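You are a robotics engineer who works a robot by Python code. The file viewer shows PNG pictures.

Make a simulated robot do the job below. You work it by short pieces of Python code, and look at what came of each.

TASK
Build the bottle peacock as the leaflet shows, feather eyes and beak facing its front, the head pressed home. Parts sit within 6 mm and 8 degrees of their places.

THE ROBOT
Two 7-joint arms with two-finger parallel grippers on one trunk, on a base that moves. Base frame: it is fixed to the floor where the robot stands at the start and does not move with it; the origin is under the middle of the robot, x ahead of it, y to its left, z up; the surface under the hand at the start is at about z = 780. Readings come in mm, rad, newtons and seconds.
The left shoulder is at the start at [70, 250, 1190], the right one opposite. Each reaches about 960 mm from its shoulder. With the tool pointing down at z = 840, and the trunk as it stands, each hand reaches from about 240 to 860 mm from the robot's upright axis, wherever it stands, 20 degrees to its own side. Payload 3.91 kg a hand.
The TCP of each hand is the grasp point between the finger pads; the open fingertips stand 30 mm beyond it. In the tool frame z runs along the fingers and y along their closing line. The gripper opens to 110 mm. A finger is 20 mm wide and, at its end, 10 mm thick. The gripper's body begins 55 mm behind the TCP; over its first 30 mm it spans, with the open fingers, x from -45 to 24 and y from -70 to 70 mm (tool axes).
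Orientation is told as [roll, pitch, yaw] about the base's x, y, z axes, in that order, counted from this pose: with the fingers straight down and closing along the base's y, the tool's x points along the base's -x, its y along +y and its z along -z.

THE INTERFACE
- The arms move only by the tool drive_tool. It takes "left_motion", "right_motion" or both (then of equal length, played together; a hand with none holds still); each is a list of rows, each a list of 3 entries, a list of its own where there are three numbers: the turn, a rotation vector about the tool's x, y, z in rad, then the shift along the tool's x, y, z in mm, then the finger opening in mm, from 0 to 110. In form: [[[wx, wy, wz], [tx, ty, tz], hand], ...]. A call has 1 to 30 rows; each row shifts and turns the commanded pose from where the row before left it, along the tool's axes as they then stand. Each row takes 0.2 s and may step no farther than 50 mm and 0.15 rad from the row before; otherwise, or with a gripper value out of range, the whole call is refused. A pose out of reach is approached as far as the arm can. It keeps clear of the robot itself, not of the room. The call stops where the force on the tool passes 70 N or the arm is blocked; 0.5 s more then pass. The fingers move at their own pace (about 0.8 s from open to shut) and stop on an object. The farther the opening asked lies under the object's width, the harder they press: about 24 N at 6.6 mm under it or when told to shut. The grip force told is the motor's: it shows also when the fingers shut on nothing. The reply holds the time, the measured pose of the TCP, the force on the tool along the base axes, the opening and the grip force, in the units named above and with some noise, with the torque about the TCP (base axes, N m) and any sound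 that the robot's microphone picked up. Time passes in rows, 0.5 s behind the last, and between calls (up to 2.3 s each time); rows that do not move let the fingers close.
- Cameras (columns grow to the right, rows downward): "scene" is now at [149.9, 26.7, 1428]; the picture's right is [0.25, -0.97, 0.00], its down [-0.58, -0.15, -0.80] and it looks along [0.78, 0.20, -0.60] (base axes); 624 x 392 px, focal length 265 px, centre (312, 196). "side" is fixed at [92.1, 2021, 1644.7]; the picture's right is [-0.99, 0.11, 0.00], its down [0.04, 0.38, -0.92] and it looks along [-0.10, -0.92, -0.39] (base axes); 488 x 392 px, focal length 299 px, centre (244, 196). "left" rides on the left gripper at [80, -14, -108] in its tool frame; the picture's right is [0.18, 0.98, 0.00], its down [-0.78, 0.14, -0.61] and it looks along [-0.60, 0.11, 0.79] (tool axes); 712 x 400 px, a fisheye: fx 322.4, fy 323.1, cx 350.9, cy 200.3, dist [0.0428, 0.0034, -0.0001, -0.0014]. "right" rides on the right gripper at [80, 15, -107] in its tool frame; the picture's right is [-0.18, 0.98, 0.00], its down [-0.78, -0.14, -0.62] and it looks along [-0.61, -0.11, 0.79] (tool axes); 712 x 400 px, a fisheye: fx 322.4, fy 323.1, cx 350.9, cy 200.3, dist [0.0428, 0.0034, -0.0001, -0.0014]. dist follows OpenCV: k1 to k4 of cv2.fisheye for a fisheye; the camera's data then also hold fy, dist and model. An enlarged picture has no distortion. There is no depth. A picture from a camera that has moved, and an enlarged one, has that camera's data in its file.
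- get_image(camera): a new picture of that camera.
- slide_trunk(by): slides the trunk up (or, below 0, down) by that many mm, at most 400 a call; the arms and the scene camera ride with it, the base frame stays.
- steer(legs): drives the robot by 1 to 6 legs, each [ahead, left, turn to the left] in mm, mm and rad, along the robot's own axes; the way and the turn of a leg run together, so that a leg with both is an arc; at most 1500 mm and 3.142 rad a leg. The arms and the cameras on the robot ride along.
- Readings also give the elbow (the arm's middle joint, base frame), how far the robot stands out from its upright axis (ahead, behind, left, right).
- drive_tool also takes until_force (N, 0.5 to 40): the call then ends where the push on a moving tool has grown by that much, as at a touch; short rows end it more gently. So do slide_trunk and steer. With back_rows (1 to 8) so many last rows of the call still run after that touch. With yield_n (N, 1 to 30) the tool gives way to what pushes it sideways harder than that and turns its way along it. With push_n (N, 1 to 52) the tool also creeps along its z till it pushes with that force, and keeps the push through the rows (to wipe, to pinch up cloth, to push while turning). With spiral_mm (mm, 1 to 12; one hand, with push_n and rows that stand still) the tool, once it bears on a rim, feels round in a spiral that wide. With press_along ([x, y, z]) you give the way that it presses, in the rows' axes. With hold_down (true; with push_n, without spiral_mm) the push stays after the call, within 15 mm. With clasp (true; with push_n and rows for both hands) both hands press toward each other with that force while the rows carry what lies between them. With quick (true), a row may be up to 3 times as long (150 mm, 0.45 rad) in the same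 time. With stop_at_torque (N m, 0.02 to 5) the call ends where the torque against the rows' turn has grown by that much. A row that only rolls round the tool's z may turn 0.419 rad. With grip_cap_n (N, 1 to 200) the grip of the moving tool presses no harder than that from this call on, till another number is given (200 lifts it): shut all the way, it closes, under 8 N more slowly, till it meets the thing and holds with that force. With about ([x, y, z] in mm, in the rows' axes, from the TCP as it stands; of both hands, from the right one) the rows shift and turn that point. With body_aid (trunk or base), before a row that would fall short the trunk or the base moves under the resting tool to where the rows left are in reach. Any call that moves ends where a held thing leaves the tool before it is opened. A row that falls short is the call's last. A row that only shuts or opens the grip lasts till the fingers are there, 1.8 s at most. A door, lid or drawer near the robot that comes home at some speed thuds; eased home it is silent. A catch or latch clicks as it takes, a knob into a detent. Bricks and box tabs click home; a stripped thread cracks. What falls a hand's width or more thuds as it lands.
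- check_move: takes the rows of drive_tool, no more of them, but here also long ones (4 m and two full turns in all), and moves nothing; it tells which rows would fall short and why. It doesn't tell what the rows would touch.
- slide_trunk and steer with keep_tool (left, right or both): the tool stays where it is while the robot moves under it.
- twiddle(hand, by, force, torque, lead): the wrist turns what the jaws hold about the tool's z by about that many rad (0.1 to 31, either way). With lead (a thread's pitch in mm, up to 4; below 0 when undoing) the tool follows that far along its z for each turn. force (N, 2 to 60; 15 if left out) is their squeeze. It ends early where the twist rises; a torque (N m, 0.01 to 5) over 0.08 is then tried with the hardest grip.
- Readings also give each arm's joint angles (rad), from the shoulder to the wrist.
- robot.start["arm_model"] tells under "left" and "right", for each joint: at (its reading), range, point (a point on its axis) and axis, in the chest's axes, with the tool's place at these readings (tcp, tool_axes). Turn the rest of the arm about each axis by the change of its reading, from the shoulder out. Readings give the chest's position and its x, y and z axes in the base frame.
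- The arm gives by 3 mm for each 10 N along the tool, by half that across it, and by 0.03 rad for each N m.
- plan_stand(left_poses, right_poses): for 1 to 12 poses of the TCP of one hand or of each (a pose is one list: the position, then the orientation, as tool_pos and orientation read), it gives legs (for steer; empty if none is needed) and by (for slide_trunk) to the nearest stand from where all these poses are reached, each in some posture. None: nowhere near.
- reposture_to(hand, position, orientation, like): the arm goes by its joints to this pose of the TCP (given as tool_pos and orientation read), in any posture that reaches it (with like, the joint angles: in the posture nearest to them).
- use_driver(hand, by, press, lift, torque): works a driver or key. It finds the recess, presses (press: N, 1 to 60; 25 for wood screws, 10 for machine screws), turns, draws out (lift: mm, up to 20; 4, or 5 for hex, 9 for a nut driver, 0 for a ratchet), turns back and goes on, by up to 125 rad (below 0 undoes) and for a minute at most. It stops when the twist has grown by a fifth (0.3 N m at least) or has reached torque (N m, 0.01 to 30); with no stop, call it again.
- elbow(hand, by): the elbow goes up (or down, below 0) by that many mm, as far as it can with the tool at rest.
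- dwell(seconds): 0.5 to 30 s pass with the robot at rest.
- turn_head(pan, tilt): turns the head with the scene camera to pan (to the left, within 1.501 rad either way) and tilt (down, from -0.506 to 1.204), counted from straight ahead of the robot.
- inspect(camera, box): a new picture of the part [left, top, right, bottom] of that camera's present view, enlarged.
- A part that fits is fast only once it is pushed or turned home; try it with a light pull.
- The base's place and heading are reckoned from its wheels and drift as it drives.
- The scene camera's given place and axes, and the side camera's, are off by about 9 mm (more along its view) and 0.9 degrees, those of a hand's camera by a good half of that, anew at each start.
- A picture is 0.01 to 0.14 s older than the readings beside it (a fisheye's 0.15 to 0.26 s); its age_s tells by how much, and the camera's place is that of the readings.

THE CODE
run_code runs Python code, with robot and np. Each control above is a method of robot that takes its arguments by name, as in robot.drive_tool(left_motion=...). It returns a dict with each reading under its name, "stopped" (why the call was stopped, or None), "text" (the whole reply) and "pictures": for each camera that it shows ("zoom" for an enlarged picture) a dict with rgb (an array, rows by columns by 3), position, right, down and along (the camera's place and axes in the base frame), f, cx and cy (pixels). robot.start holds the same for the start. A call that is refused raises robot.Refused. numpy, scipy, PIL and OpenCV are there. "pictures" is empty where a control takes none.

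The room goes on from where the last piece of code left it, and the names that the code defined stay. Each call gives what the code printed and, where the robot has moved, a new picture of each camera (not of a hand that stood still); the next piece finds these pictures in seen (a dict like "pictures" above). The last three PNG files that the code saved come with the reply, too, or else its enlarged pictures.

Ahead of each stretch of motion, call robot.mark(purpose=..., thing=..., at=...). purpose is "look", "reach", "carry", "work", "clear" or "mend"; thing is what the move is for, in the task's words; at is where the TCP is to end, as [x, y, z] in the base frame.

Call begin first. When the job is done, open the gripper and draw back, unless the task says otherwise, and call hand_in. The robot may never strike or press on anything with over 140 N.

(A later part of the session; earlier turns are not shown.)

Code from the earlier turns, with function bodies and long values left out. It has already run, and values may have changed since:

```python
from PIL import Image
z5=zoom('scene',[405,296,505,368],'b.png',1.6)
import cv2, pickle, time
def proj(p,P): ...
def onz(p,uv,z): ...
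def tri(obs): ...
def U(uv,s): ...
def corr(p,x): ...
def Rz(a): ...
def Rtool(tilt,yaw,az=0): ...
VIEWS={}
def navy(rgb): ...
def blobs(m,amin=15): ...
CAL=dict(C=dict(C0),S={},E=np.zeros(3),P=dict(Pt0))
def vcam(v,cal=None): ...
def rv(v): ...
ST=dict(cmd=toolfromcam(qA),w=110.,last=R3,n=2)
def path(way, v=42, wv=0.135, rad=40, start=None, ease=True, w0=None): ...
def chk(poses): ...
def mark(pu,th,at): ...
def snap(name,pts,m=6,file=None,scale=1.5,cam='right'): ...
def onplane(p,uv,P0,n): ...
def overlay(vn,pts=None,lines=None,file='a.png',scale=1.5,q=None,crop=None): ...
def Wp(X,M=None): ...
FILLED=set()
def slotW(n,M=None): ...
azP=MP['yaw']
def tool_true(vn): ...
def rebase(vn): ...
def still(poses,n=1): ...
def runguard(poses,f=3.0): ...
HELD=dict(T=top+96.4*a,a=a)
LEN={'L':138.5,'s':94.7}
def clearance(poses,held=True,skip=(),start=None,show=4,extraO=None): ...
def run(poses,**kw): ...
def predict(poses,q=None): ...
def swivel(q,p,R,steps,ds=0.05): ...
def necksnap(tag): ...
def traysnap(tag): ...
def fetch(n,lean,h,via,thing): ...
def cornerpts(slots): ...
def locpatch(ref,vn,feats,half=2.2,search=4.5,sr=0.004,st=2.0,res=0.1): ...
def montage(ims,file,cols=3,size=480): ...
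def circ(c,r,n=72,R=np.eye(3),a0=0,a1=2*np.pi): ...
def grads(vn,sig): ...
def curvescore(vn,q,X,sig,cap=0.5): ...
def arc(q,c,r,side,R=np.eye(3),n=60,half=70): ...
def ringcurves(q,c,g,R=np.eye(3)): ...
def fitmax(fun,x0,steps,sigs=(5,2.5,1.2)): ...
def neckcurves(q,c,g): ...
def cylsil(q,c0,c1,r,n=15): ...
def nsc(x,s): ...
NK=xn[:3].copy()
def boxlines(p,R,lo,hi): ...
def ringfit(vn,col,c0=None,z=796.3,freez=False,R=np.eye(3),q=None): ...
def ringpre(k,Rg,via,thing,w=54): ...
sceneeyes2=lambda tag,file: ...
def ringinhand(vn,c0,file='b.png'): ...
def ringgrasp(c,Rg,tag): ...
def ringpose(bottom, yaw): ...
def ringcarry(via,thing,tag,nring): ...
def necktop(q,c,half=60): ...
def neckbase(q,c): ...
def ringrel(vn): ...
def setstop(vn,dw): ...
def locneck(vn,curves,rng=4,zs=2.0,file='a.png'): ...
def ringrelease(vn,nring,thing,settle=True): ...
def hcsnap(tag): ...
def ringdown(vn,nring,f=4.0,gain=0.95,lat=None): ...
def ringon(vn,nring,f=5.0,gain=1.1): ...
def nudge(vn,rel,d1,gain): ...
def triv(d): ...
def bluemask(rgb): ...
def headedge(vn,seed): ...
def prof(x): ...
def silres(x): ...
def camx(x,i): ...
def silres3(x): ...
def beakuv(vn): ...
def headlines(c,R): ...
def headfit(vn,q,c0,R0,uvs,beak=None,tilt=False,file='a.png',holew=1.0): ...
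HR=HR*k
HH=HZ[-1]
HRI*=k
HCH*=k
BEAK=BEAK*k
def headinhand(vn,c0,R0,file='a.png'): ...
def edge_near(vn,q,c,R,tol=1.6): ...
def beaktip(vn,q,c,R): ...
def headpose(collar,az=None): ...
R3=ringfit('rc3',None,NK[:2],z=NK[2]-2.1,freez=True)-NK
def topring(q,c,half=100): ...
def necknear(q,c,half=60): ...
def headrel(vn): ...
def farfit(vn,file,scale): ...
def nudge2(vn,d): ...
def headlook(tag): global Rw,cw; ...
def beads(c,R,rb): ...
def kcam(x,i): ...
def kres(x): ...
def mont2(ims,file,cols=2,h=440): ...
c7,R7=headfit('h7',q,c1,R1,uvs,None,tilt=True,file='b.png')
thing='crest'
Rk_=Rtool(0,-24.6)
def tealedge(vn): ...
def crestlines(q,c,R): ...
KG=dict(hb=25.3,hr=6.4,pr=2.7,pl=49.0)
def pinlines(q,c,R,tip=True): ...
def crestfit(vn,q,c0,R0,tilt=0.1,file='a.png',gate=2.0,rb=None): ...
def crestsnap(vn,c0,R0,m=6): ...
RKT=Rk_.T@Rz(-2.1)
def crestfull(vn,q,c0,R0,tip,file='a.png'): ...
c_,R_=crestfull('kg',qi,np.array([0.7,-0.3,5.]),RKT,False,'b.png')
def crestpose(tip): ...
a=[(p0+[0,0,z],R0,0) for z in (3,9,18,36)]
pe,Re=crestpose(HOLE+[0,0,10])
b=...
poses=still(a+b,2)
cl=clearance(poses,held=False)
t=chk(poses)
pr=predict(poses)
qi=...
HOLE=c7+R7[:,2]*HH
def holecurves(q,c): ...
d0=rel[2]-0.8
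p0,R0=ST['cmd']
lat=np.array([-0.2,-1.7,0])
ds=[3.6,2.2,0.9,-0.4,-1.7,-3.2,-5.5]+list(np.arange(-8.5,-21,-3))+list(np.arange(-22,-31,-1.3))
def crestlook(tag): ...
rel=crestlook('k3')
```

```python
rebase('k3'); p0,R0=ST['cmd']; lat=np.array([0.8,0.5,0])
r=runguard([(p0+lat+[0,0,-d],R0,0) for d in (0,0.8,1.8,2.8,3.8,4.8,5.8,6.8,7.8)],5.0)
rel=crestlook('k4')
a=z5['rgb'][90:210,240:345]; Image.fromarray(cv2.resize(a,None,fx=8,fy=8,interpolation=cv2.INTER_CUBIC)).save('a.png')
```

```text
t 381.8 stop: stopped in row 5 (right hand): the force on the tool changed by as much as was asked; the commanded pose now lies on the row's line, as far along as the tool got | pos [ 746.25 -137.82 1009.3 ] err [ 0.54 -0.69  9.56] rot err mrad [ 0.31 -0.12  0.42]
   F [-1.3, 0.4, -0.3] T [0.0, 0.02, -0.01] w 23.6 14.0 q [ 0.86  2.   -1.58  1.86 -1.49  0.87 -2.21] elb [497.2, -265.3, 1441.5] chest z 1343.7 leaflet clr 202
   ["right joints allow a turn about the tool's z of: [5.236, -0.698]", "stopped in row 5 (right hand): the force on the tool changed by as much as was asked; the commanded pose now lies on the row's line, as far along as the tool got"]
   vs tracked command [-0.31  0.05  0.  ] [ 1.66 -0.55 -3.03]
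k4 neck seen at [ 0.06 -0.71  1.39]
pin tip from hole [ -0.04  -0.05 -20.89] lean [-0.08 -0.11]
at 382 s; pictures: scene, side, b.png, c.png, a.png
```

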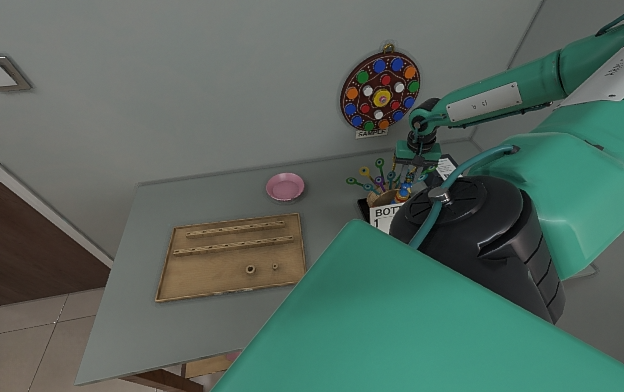

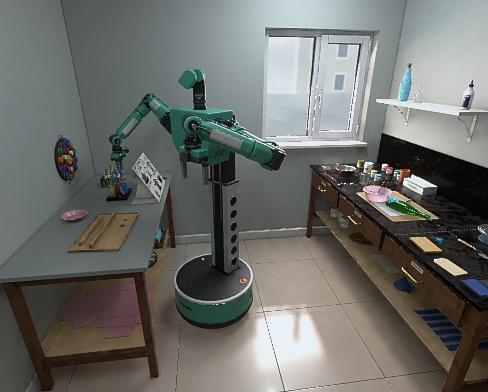

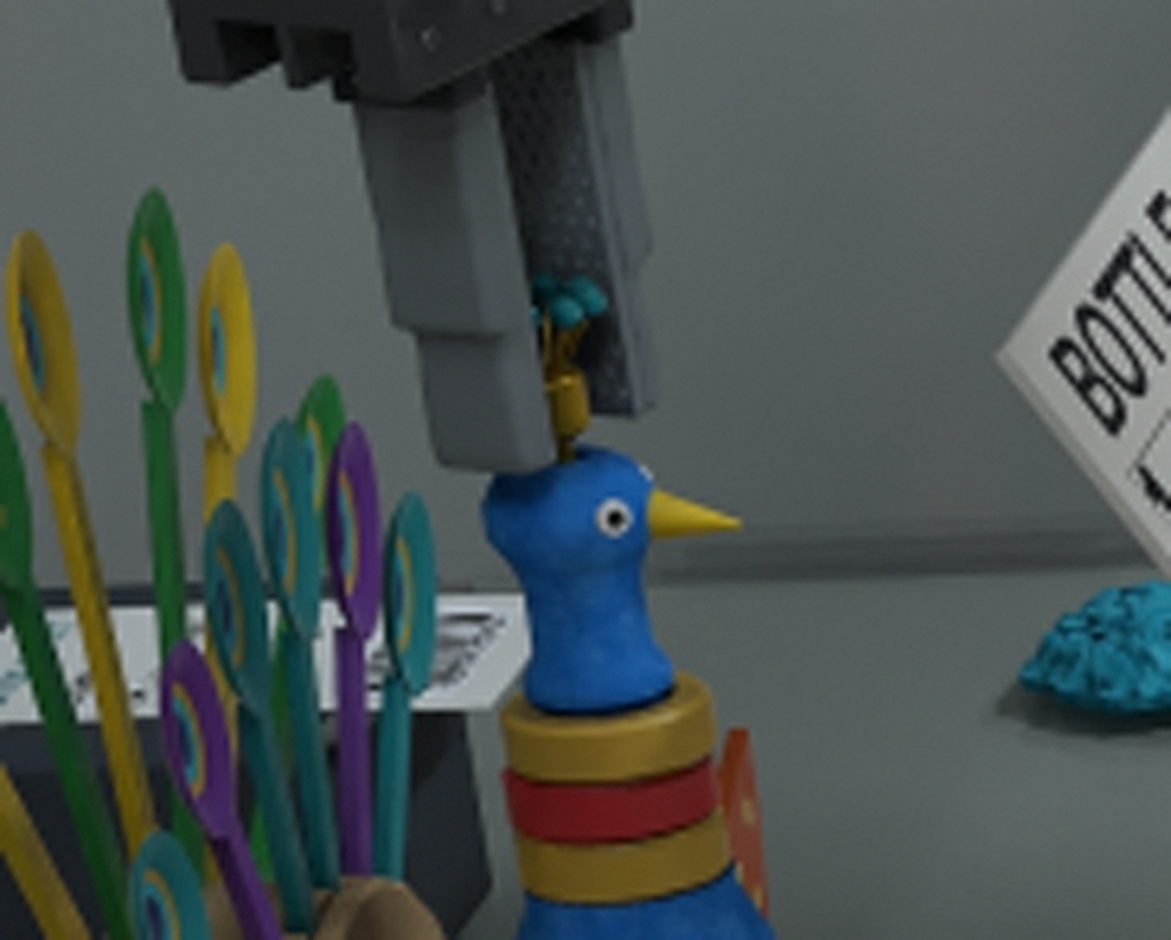

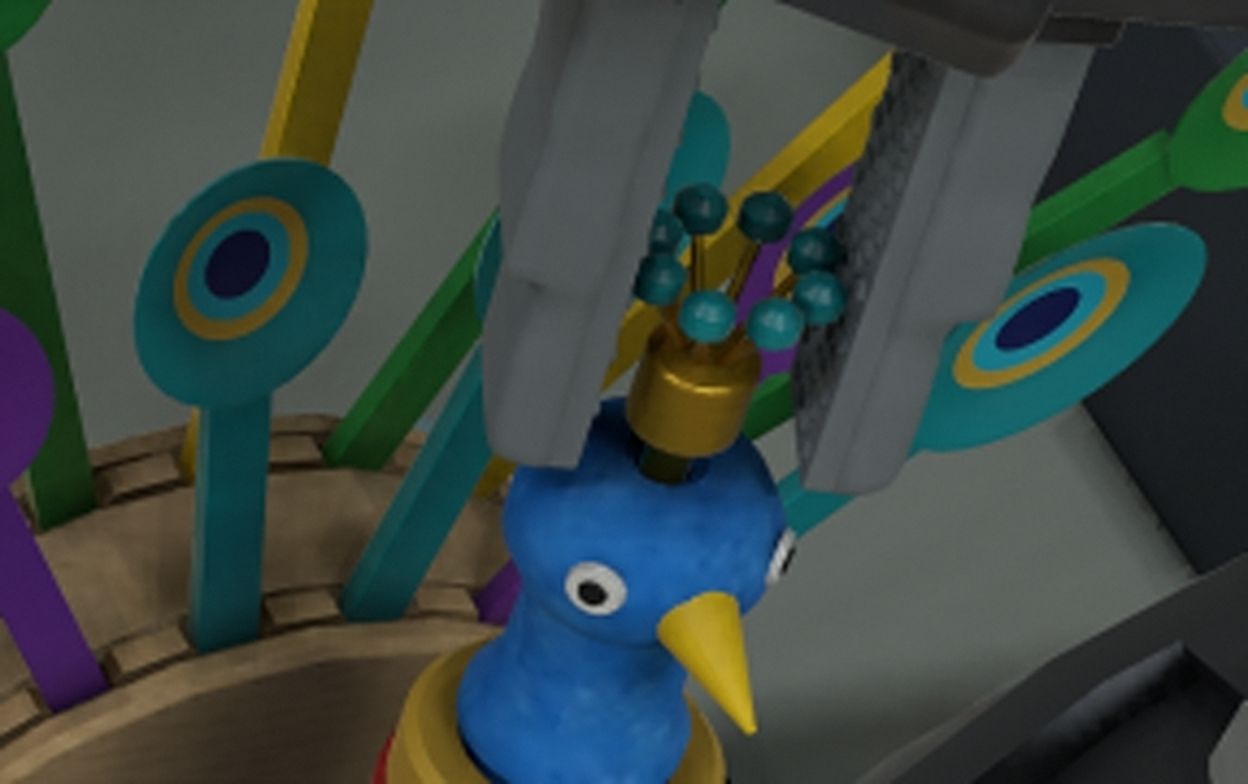

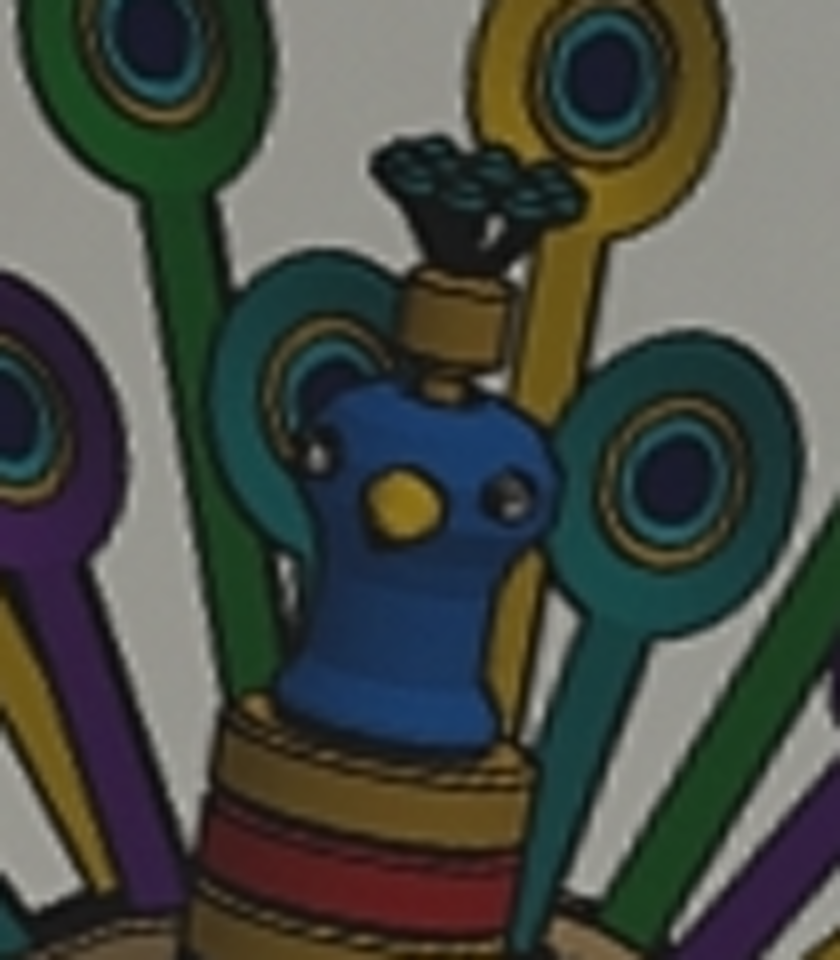

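```python
rebase('k4'); p0,R0=ST['cmd']; end=np.array([738,-120,1160.])
a=[(p0,R0,42)]+[(p0+[0,0,z],R0,42) for z in (5,18,40)]
b=path([(p0+[0,0,75],R0,60),(end,Rtool(0,-12),90)],start=a[-1][:2],w0=42,v=32,rad=20)
poses=a+b; t=chk(poses); print(t,predict(poses))
if 'every row' in t:
    mark('clear',thing,end); r=run(poses)
c0=Wp([40,0,900])
snap('fin_c',[c0+[30,200,20],c0+[30,-200,20],c0+[45,0,140],c0+[-60,0,-60]],2,'a.png',2,'scene')
snap('fin_h',[c0+[30,190,20],c0+[30,-190,20],c0+[45,0,130],c0+[-80,0,-110]],4,'b.png',1.7)
snap('fin_s',[NK+[0,0,-150],NK+[0,0,110],NK+[-90,0,0],NK+[130,0,0]],3,'c.png',2.4,cam='side');
```

```text
every row is in reach (array([ 0.92,  2.2 , -1.28,  1.97, -1.32,  1.2 , -2.39]), array([ 431., -281., 1480.]), 329, 202)
t 384.3 stop: None | pos [ 737.83 -121.25 1162.77] err [-0.17 -1.25  2.77] rot err mrad [-2.53  0.14  1.71]
   F [-0.2, 1.2, 0.5] T [0.0, 0.0, -0.03] w 89.2 0.0 q [ 0.91  2.21 -1.29  1.97 -1.31  1.19 -2.41] elb [428.9, -280.2, 1485.4] chest z 1345.9 leaflet clr 330
   ["right joints allow a turn about the tool's z of: [6.283, -0.524]"]
   vs tracked command [-0.48 -0.68  1.39] [-1.28 -0.28 -0.57]
at 384 s; pictures: scene, right, side, a.png, b.png, c.png
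```

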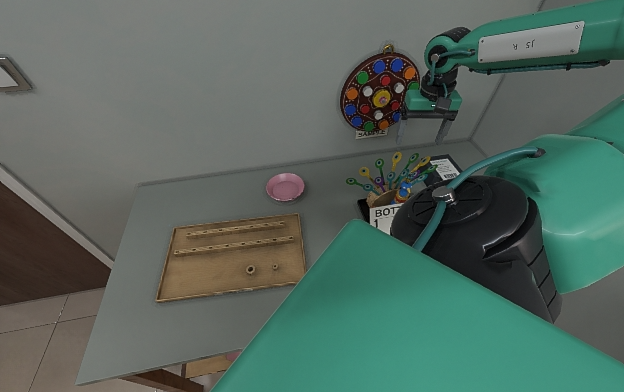

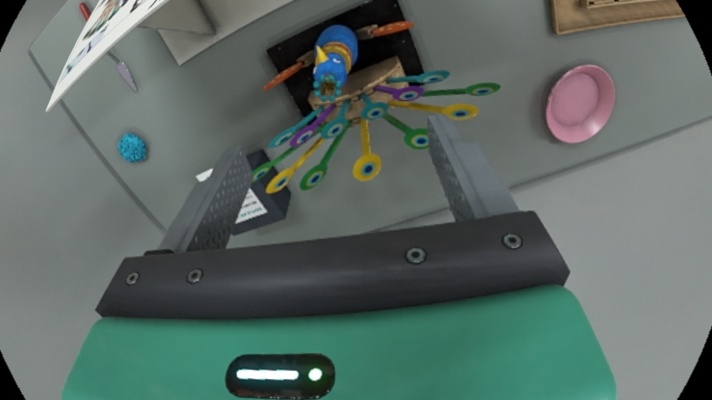

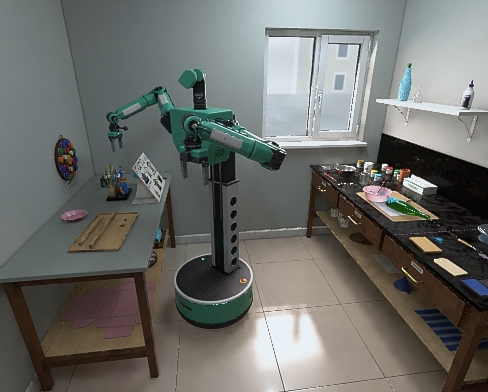

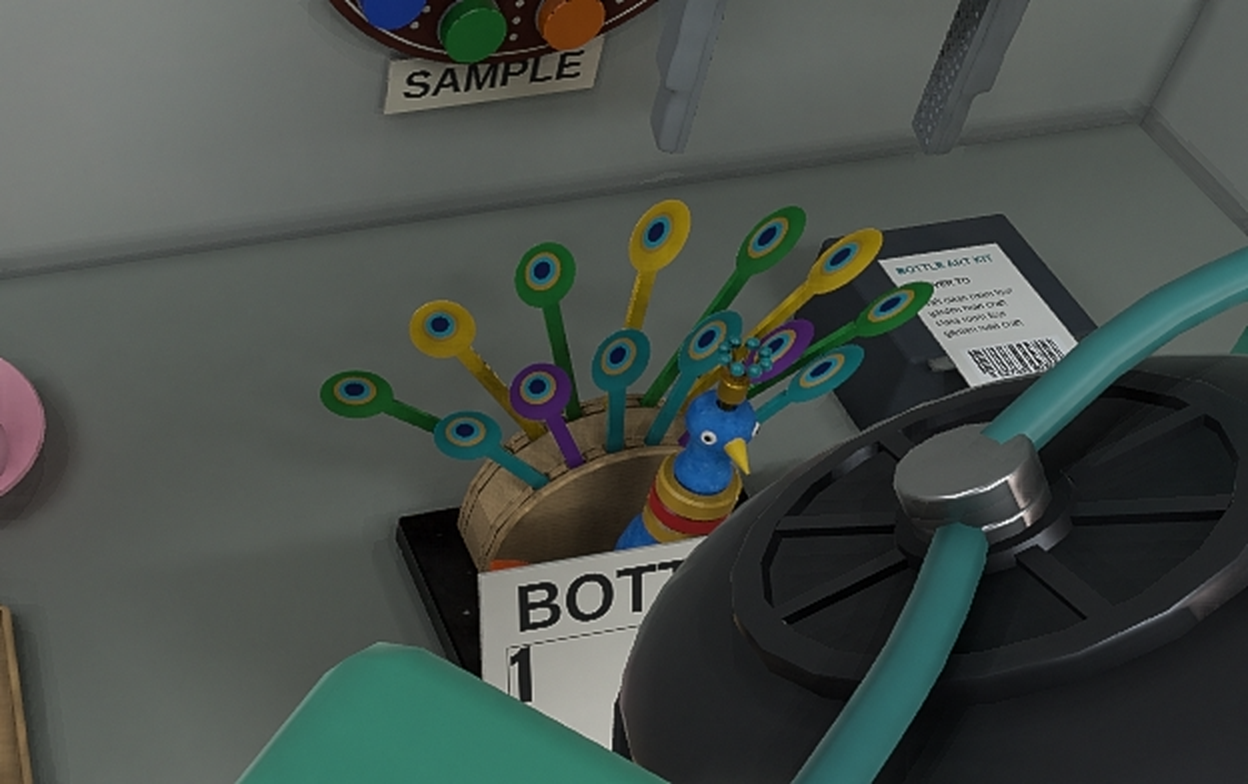

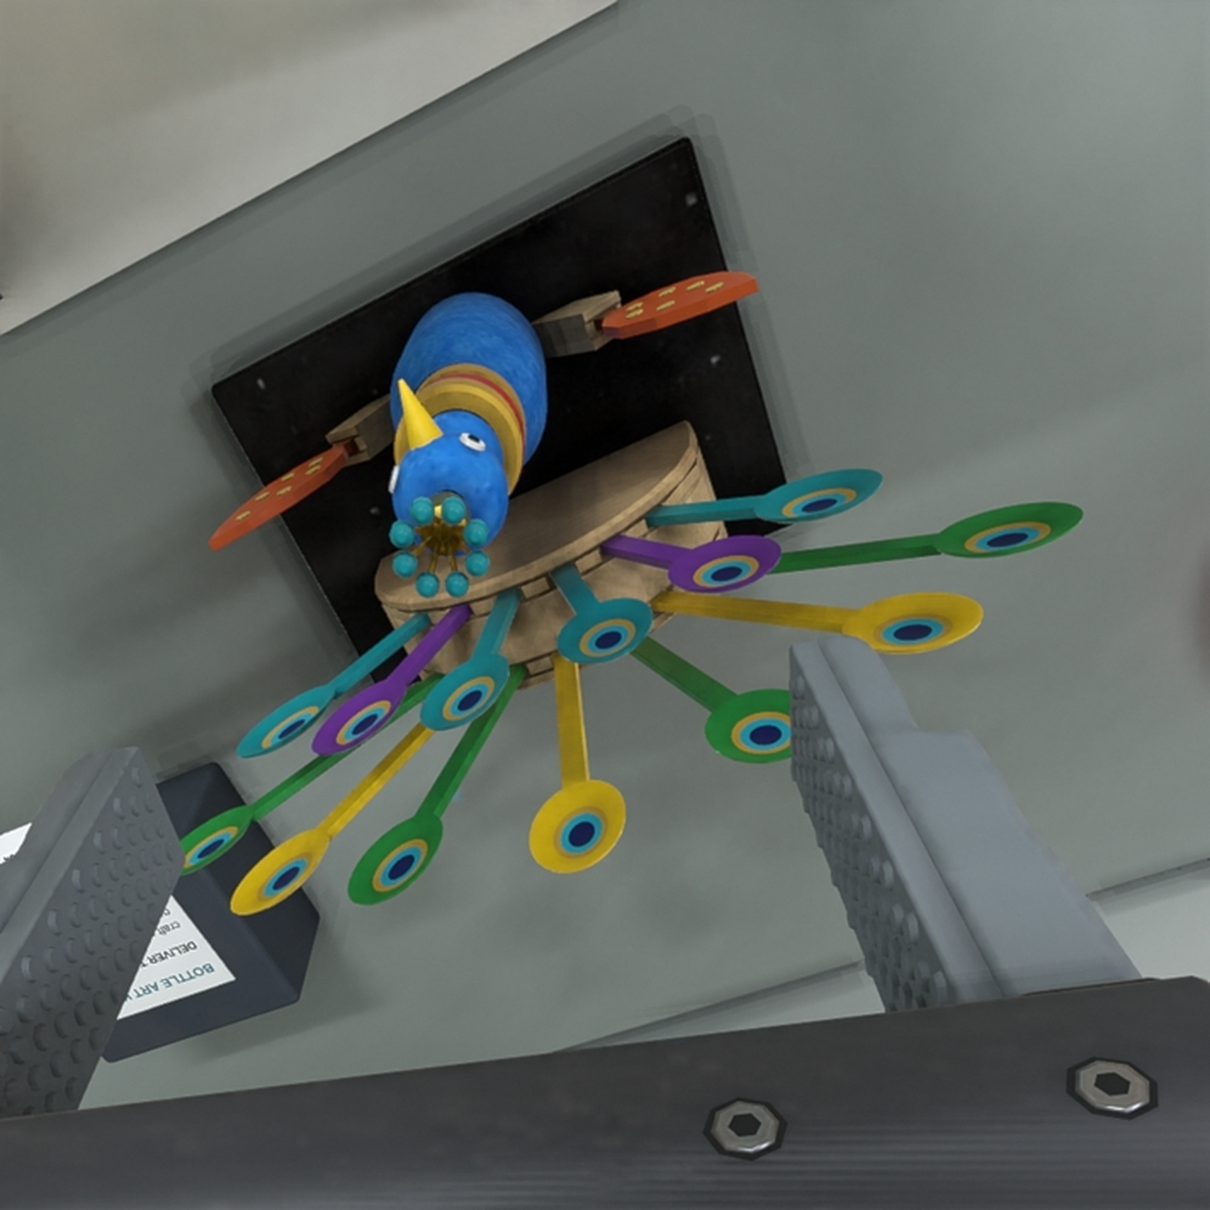

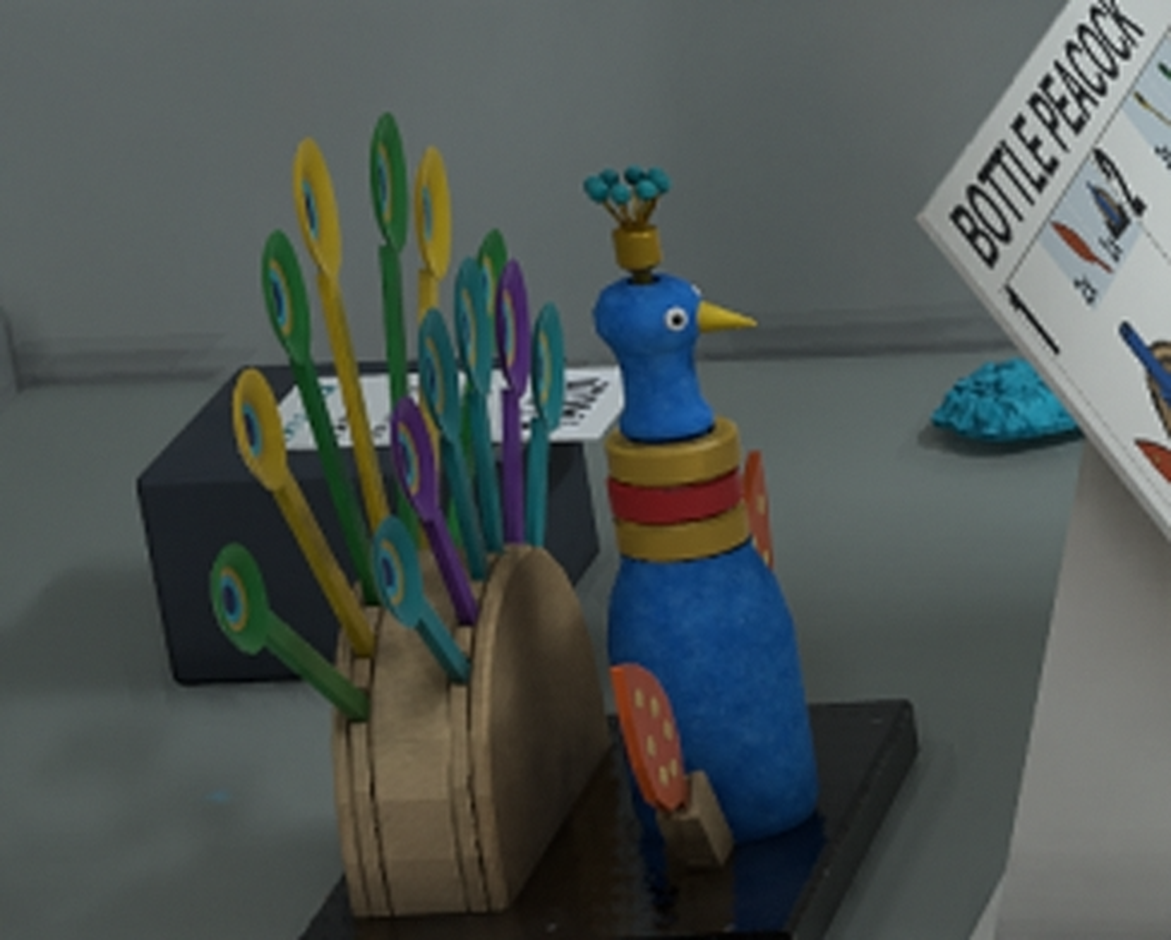

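```python
snap('fin_r',[NK+d for d in np.array([[-26,24,-10],[-26,-24,-10],[14,0,HH+40]])],8); locneck('fin_r',lambda q,c:topring(q,c,70)[1:],zs=1.0,rng=5,file='c.png')
qh=vcam(VIEWS['fin_h']); qc=dict(corr(VIEWS['fin_c']['p'],CAL['C']['scene'])); qc['position']=qc['position']-1.1*qc['right']+0.5*qc['down']
bh=blobs(navy(VIEWS['fin_h']['p']['rgb']),8); bc=blobs(navy(VIEWS['fin_c']['p']['rgb']),6)
for s_ in sorted(FILLED):
    if s_[0]=='S': continue
    c,u,wd,ex_=slotW(s_); L=LEN['L' if s_[0]=='B' else 's']; e=c+u*(L-24.5); ob=[]
    for q,bl in ((qh,bh),(qc,bc)):
        uv=proj(q,e)[0]; d=[np.linalg.norm(b[0]-uv) for b in bl]; j=int(np.argmin(d))
        if d[j]<12*q['f']/np.linalg.norm(e-q['position']): ob.append((q,bl[j][0]))
    if not ob: print(s_,'not seen'); continue
    X=onplane(ob[-1][0],ob[-1][1],c+0.8*ex_,ex_)-c; s=s_+' plane: depth %.1f lean %.1f'%(L-np.hypot(X@u,X@wd),np.degrees(np.arctan2(X@wd,X@u)))
    if len(ob)==2:
        X,err=tri(ob); X=X-c; s+=' | stereo: depth %.1f lean %.1f fore/aft %.1f mm'%(L-np.hypot(X@u,X@wd),np.degrees(np.arctan2(X@wd,X@u)),X@ex_)
    print(s)
now=robot.get_image(camera='side')['pictures']['side']['rgb']; st=robot.start['pictures']['side']['rgb']
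cr=lambda a:cv2.resize(a[120:300,0:200],None,fx=4,fy=4,interpolation=cv2.INTER_CUBIC)
Image.fromarray(np.hstack([cr(st),cr(now)])).save('a.png')
overlay('fin_h',lines=[np.array([slotW(s_)[0],slotW(s_)[0]+slotW(s_)[1]*(76 if s_[0]=='S' else LEN['L' if s_[0]=='B' else 's']-24.5)]) for s_ in FILLED],file='b.png',scale=1.7)
```

```text
fin_r neck seen at [-1.92  2.51 -0.36]
B1 plane: depth 22.3 lean 1.7 | stereo: depth 28.2 lean 3.6 fore/aft 7.2 mm
B2 plane: depth 23.8 lean 2.3 | stereo: depth 29.5 lean 2.9 fore/aft 6.1 mm
B3 plane: depth 22.8 lean 2.6 | stereo: depth 30.7 lean 1.7 fore/aft 7.9 mm
B4 plane: depth 19.0 lean 1.8 | stereo: depth 31.1 lean -2.7 fore/aft 13.2 mm
B5 plane: depth 24.0 lean -2.0 | stereo: depth 28.2 lean -6.1 fore/aft 7.3 mm
B6 plane: depth 23.3 lean -0.4 | stereo: depth 25.3 lean -6.3 fore/aft 9.1 mm
B7 plane: depth 24.2 lean -2.1 | stereo: depth 22.9 lean -5.5 fore/aft 5.0 mm
F1 plane: depth 23.3 lean 2.1 | stereo: depth 29.5 lean 4.0 fore/aft 5.9 mm
F2 plane: depth 23.6 lean 2.5 | stereo: depth 30.3 lean 2.3 fore/aft 5.9 mm
F3 plane: depth 23.6 lean 2.7 | stereo: depth 30.4 lean 0.2 fore/aft 6.1 mm
F4 plane: depth 22.8 lean -1.1 | stereo: depth 29.0 lean -7.1 fore/aft 7.4 mm
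F5 plane: depth 22.3 lean -1.6 | stereo: depth 24.6 lean -6.1 fore/aft 4.8 mm
F6 plane: depth 24.1 lean -0.4 | stereo: depth 24.5 lean -7.7 fore/aft 6.4 mm
at 384 s; pictures: c.png, a.png, b.png
```

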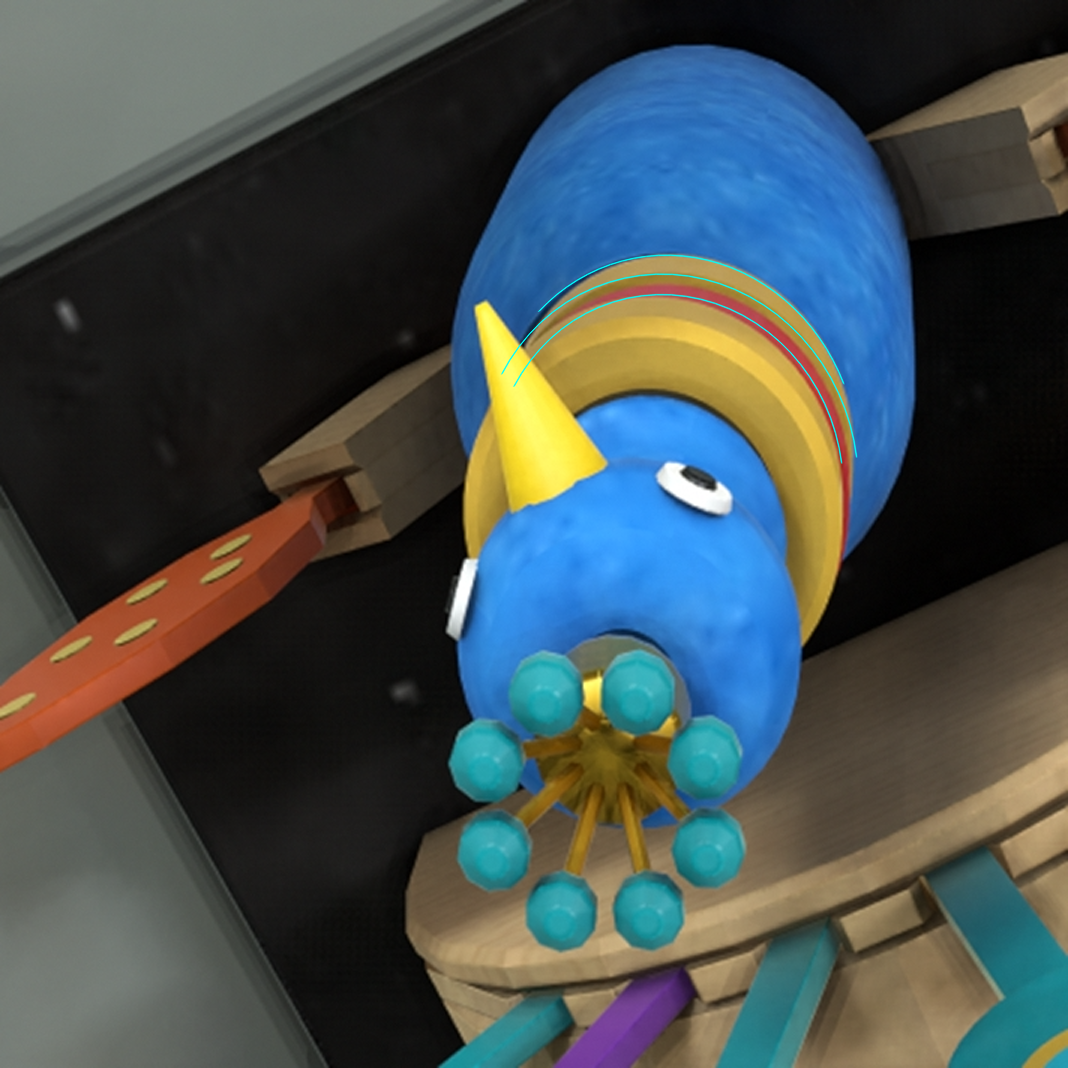

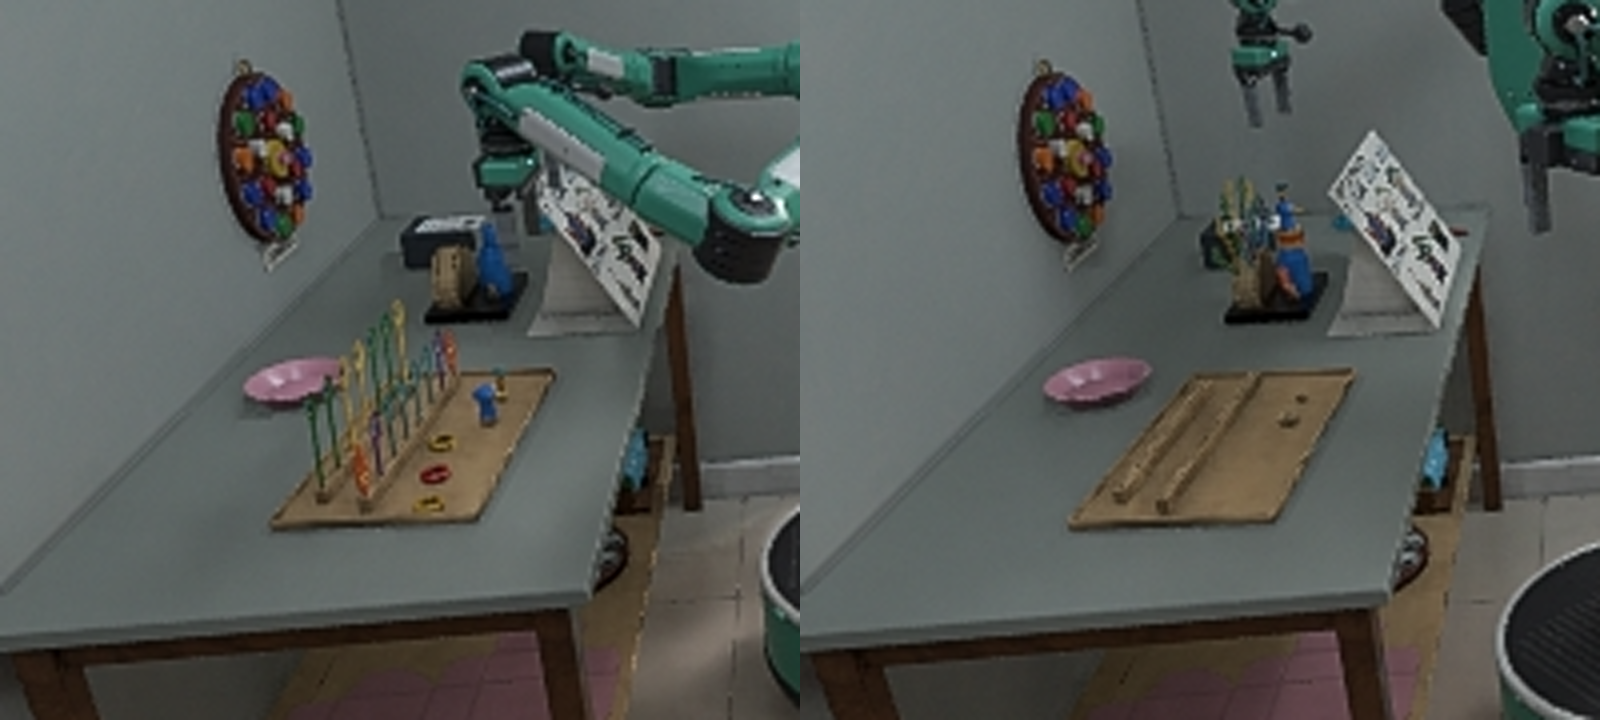

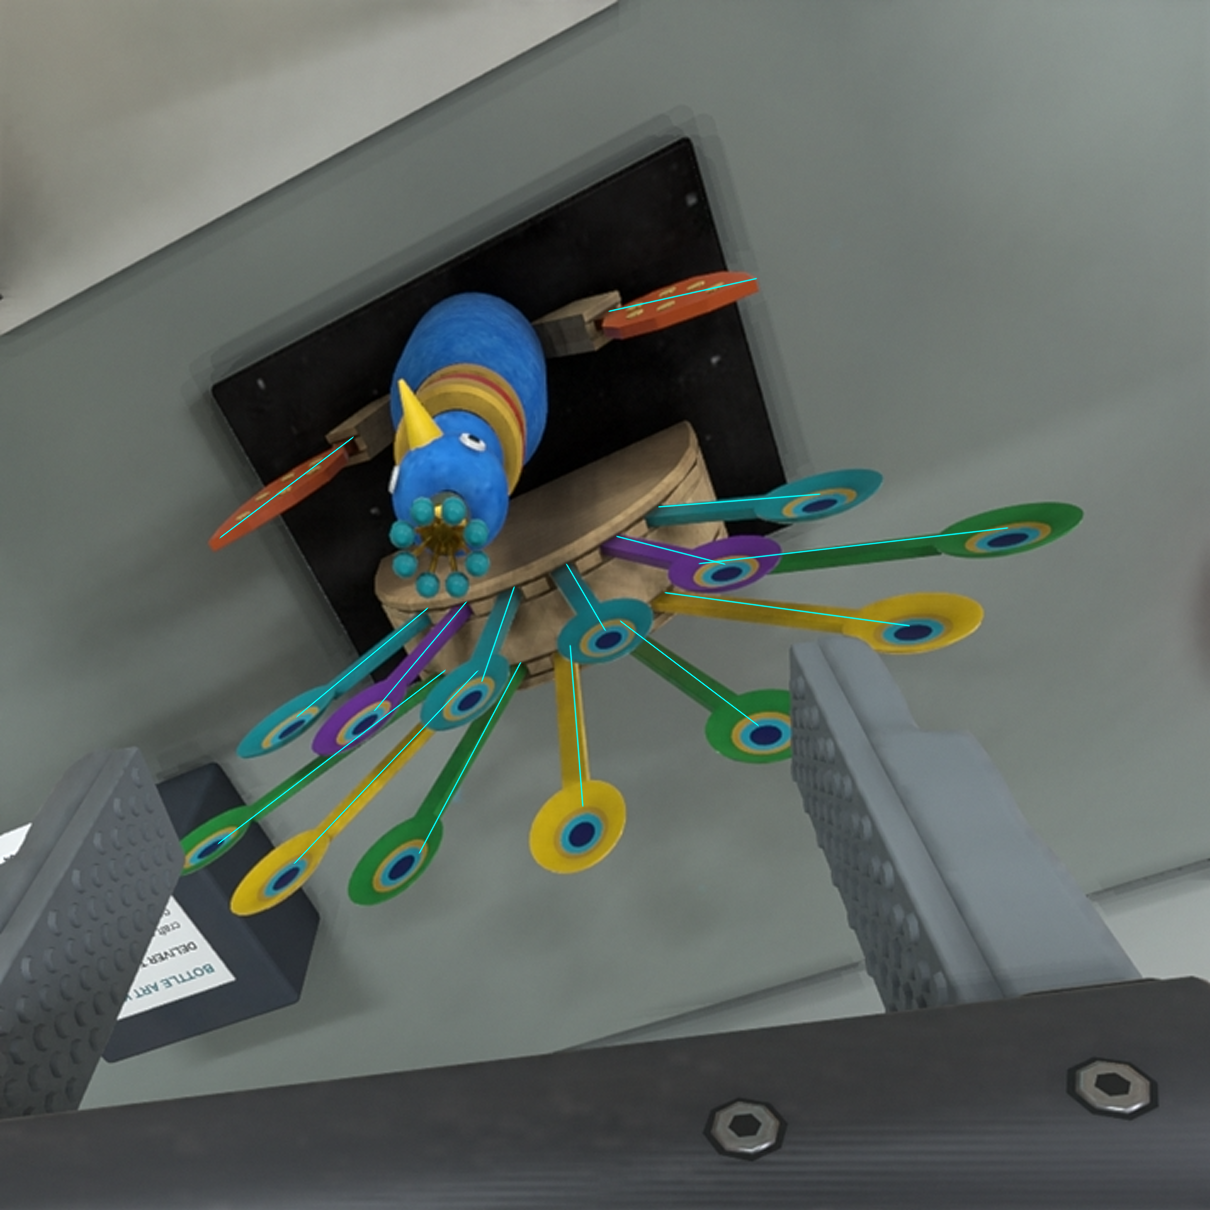

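```python
locneck('fin_r',lambda q,c:topring(q,c,70)+[arc(q,c+(c7-NK),HR[0],'near',half=40)]+cylsil(q,c+R3-[0,0,2],c+R3-[0,0,10],19),zs=1.0,rng=2.5,file='c.png')
qh=vcam(VIEWS['fin_h'])
snap('fin_c2',[NK+[0,0,-40],NK+[0,0,60],NK+[0,-40,0],NK+[0,40,0]],3,cam='scene'); cw,Rw=NK.copy(),Rz(azP); q2=farfit('fin_c2','a.png',2)
qc=dict(corr(VIEWS['fin_c']['p'],CAL['C']['scene'])); qc['position']=qc['position']+q2['position']-corr(VIEWS['fin_c2']['p'],CAL['C']['scene'])['position']
for s_ in sorted(FILLED):
    if s_[0]=='S': continue
    c,u,wd,ex_=slotW(s_); L=LEN['L' if s_[0]=='B' else 's']; e=c+u*(L-24.5); ob=[]
    for q,bl in ((qh,bh),(qc,bc)):
        uv=proj(q,e)[0]; d=[np.linalg.norm(b[0]-uv) for b in bl]; ob.append((q,bl[int(np.argmin(d))][0]))
    X,err=tri(ob); X=X-c; Lr=np.linalg.norm(X); print(s_,'depth %.1f  side lean %.1f deg  back lean %.1f deg'%(L-Lr,np.degrees(np.arctan2(X@wd,X@u)),np.degrees(np.arctan2(X@ex_-0.8,X@u+12))),err)
q=vcam(VIEWS['fin_r']); kc2,kR2=crestfit('fin_r',q,HOLE+[0,0,28],Rz(azP),tilt=0.02,file='b.png',gate=2.5); print('crest beads from neck',kc2-NK)
bt=U((482,303),1.5); Xb=onz(q,bt,NK[2]+BEAK[2]+0.5)-NK; print('beak az',np.degrees(np.arctan2(Xb[1],Xb[0]))%360,'front',180+azP)
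```

```text
fin_r neck seen at [ 0.76 -0.26  0.84]
fin_c2 [-1.17  0.56]
B1 depth 24.3  side lean 2.3 deg  back lean 0.8 deg [0.2, 0.2]
B2 depth 24.6  side lean 2.4 deg  back lean 0.1 deg [0.3, 0.3]
B3 depth 25.0  side lean 2.4 deg  back lean 0.6 deg [0.5, 0.5]
B4 depth 24.7  side lean -0.2 deg  back lean 2.5 deg [0.5, 0.5]
B5 depth 23.4  side lean -1.7 deg  back lean -0.5 deg [0.5, 0.5]
B6 depth 23.5  side lean -1.0 deg  back lean 0.3 deg [0.3, 0.3]
B7 depth 24.3  side lean -0.2 deg  back lean -1.3 deg [0.1, 0.1]
F1 depth 24.4  side lean 2.4 deg  back lean 0.3 deg [0.3, 0.3]
F2 depth 24.3  side lean 2.4 deg  back lean 0.1 deg [0.4, 0.4]
F3 depth 24.2  side lean 2.4 deg  back lean -0.0 deg [0.5, 0.5]
F4 depth 23.8  side lean -2.1 deg  back lean 0.5 deg [0.5, 0.5]
F5 depth 21.2  side lean 0.3 deg  back lean -1.3 deg [0.1, 0.1]
F6 depth 24.0  side lean -0.2 deg  back lean -0.2 deg [0.2, 0.2]
fin_r beads centre [ 744.07 -136.9  1006.26] rot deg [ 0.18  0.74 -0.55] r 2.96 n 296 rms 0.12
crest beads from neck [-0.69 -0.14 79.29]
beak az 182.19675405381432 front 182.29540339651072
at 384 s; pictures: c.png, a.png, b.png
```

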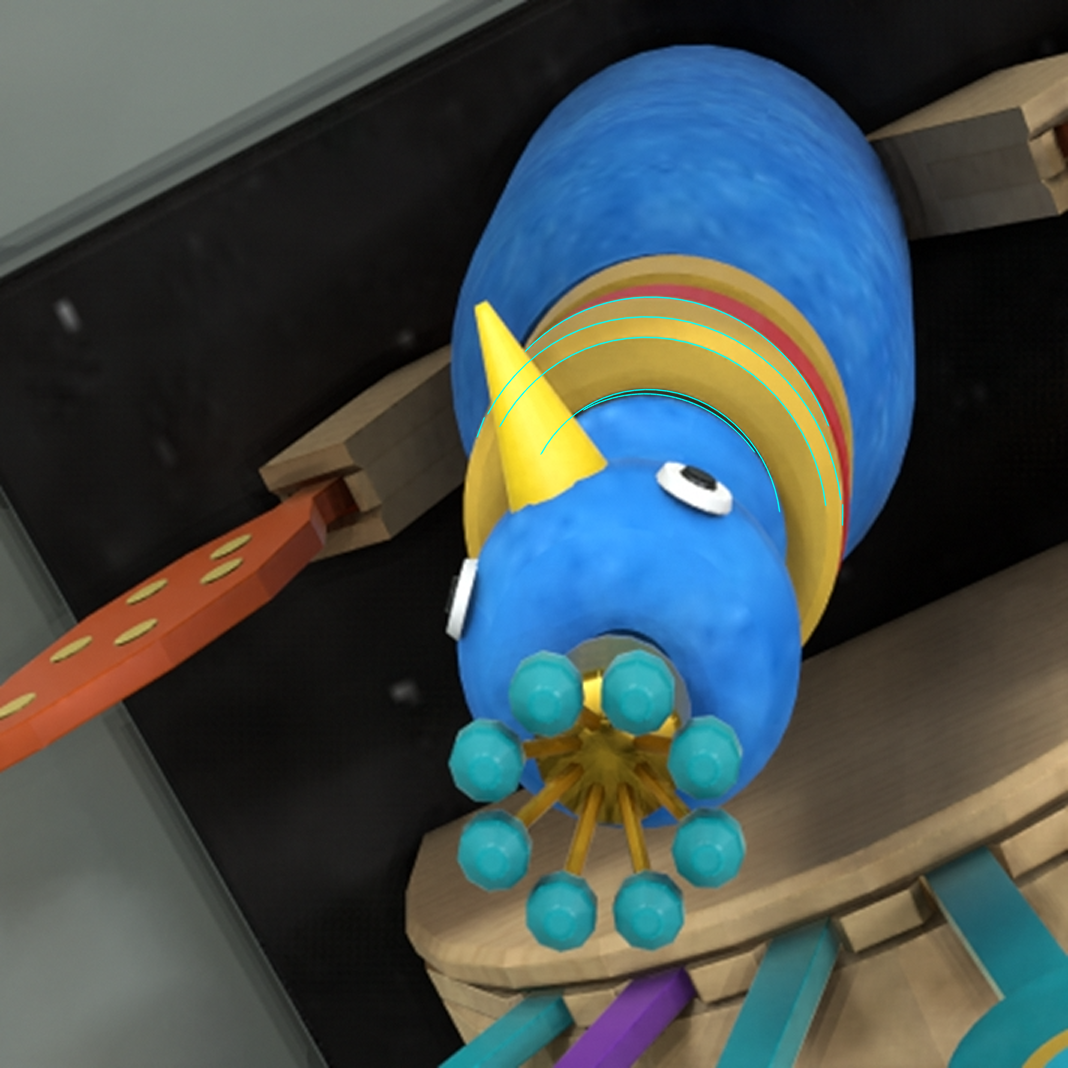

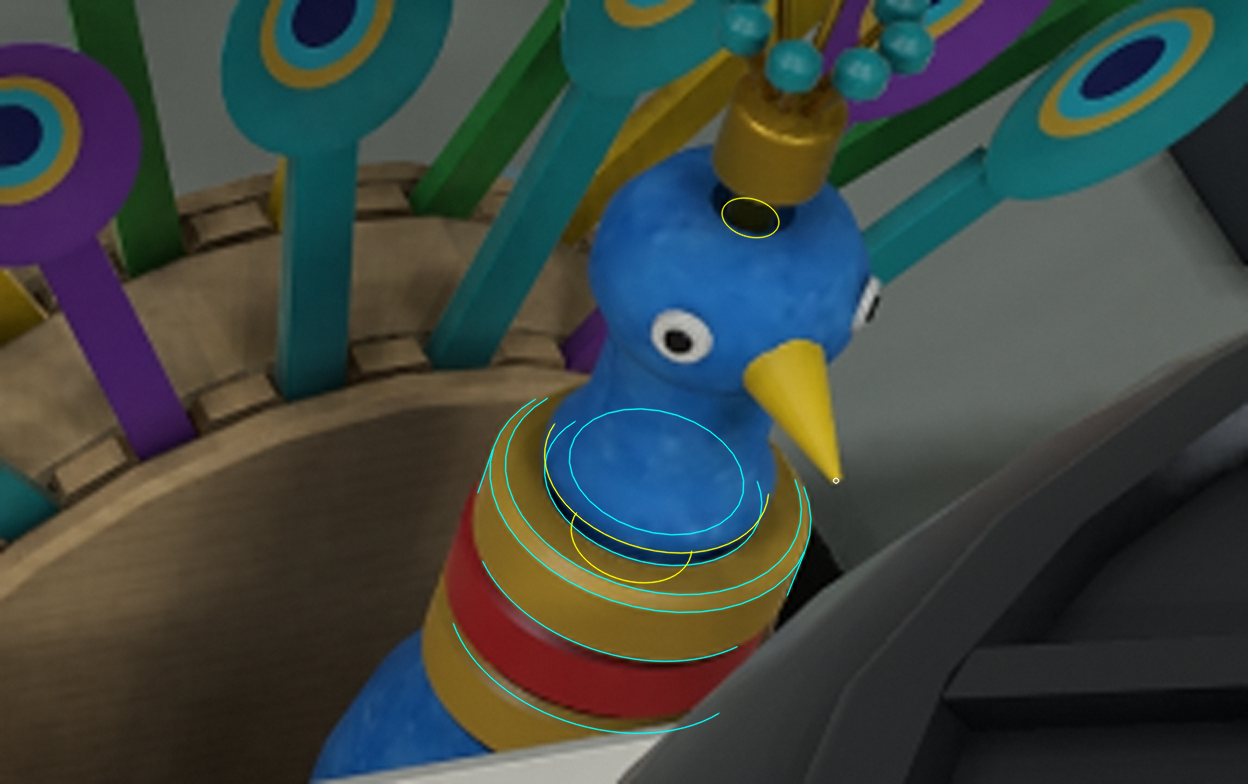

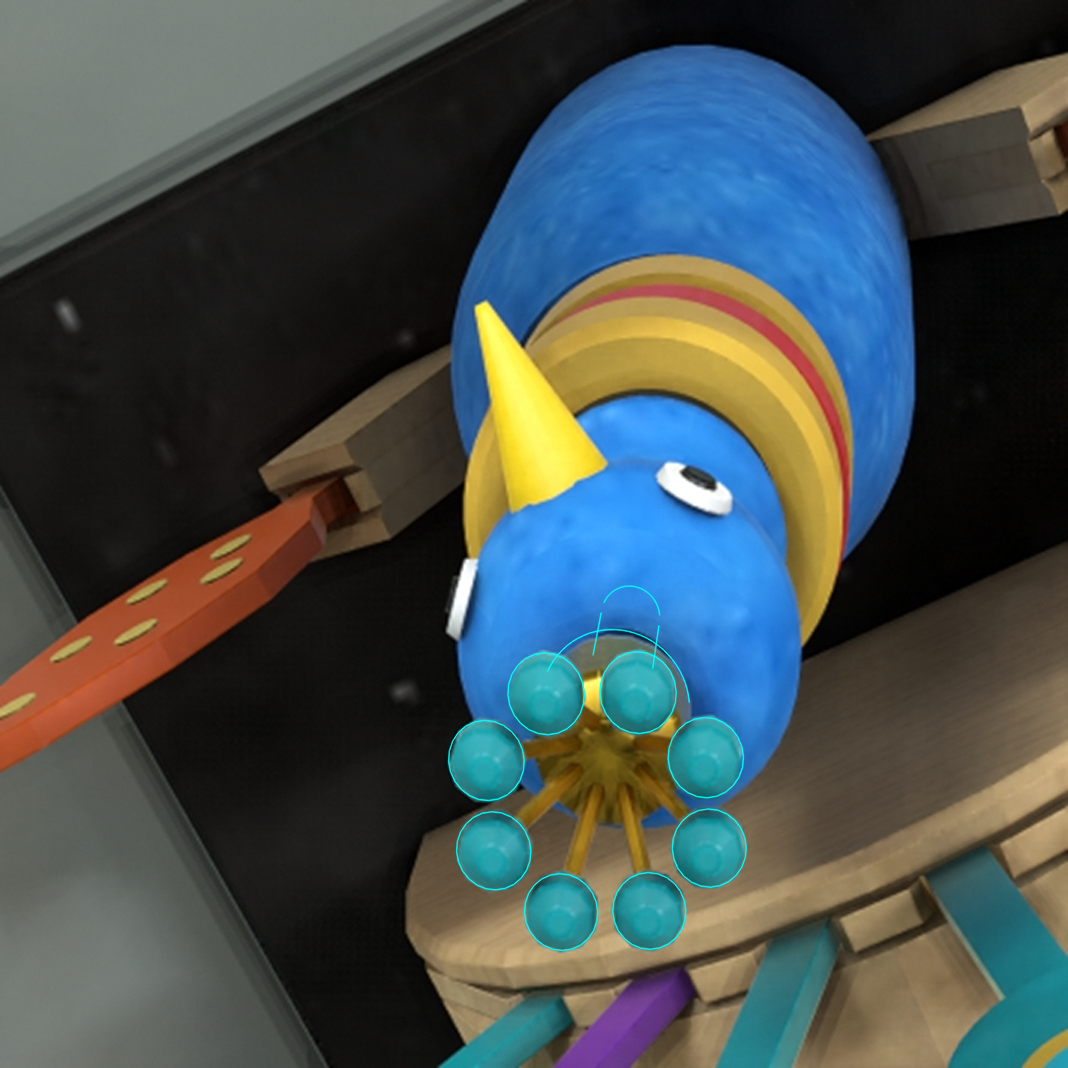

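Request:
hand_in()

```text
Handed in.
```

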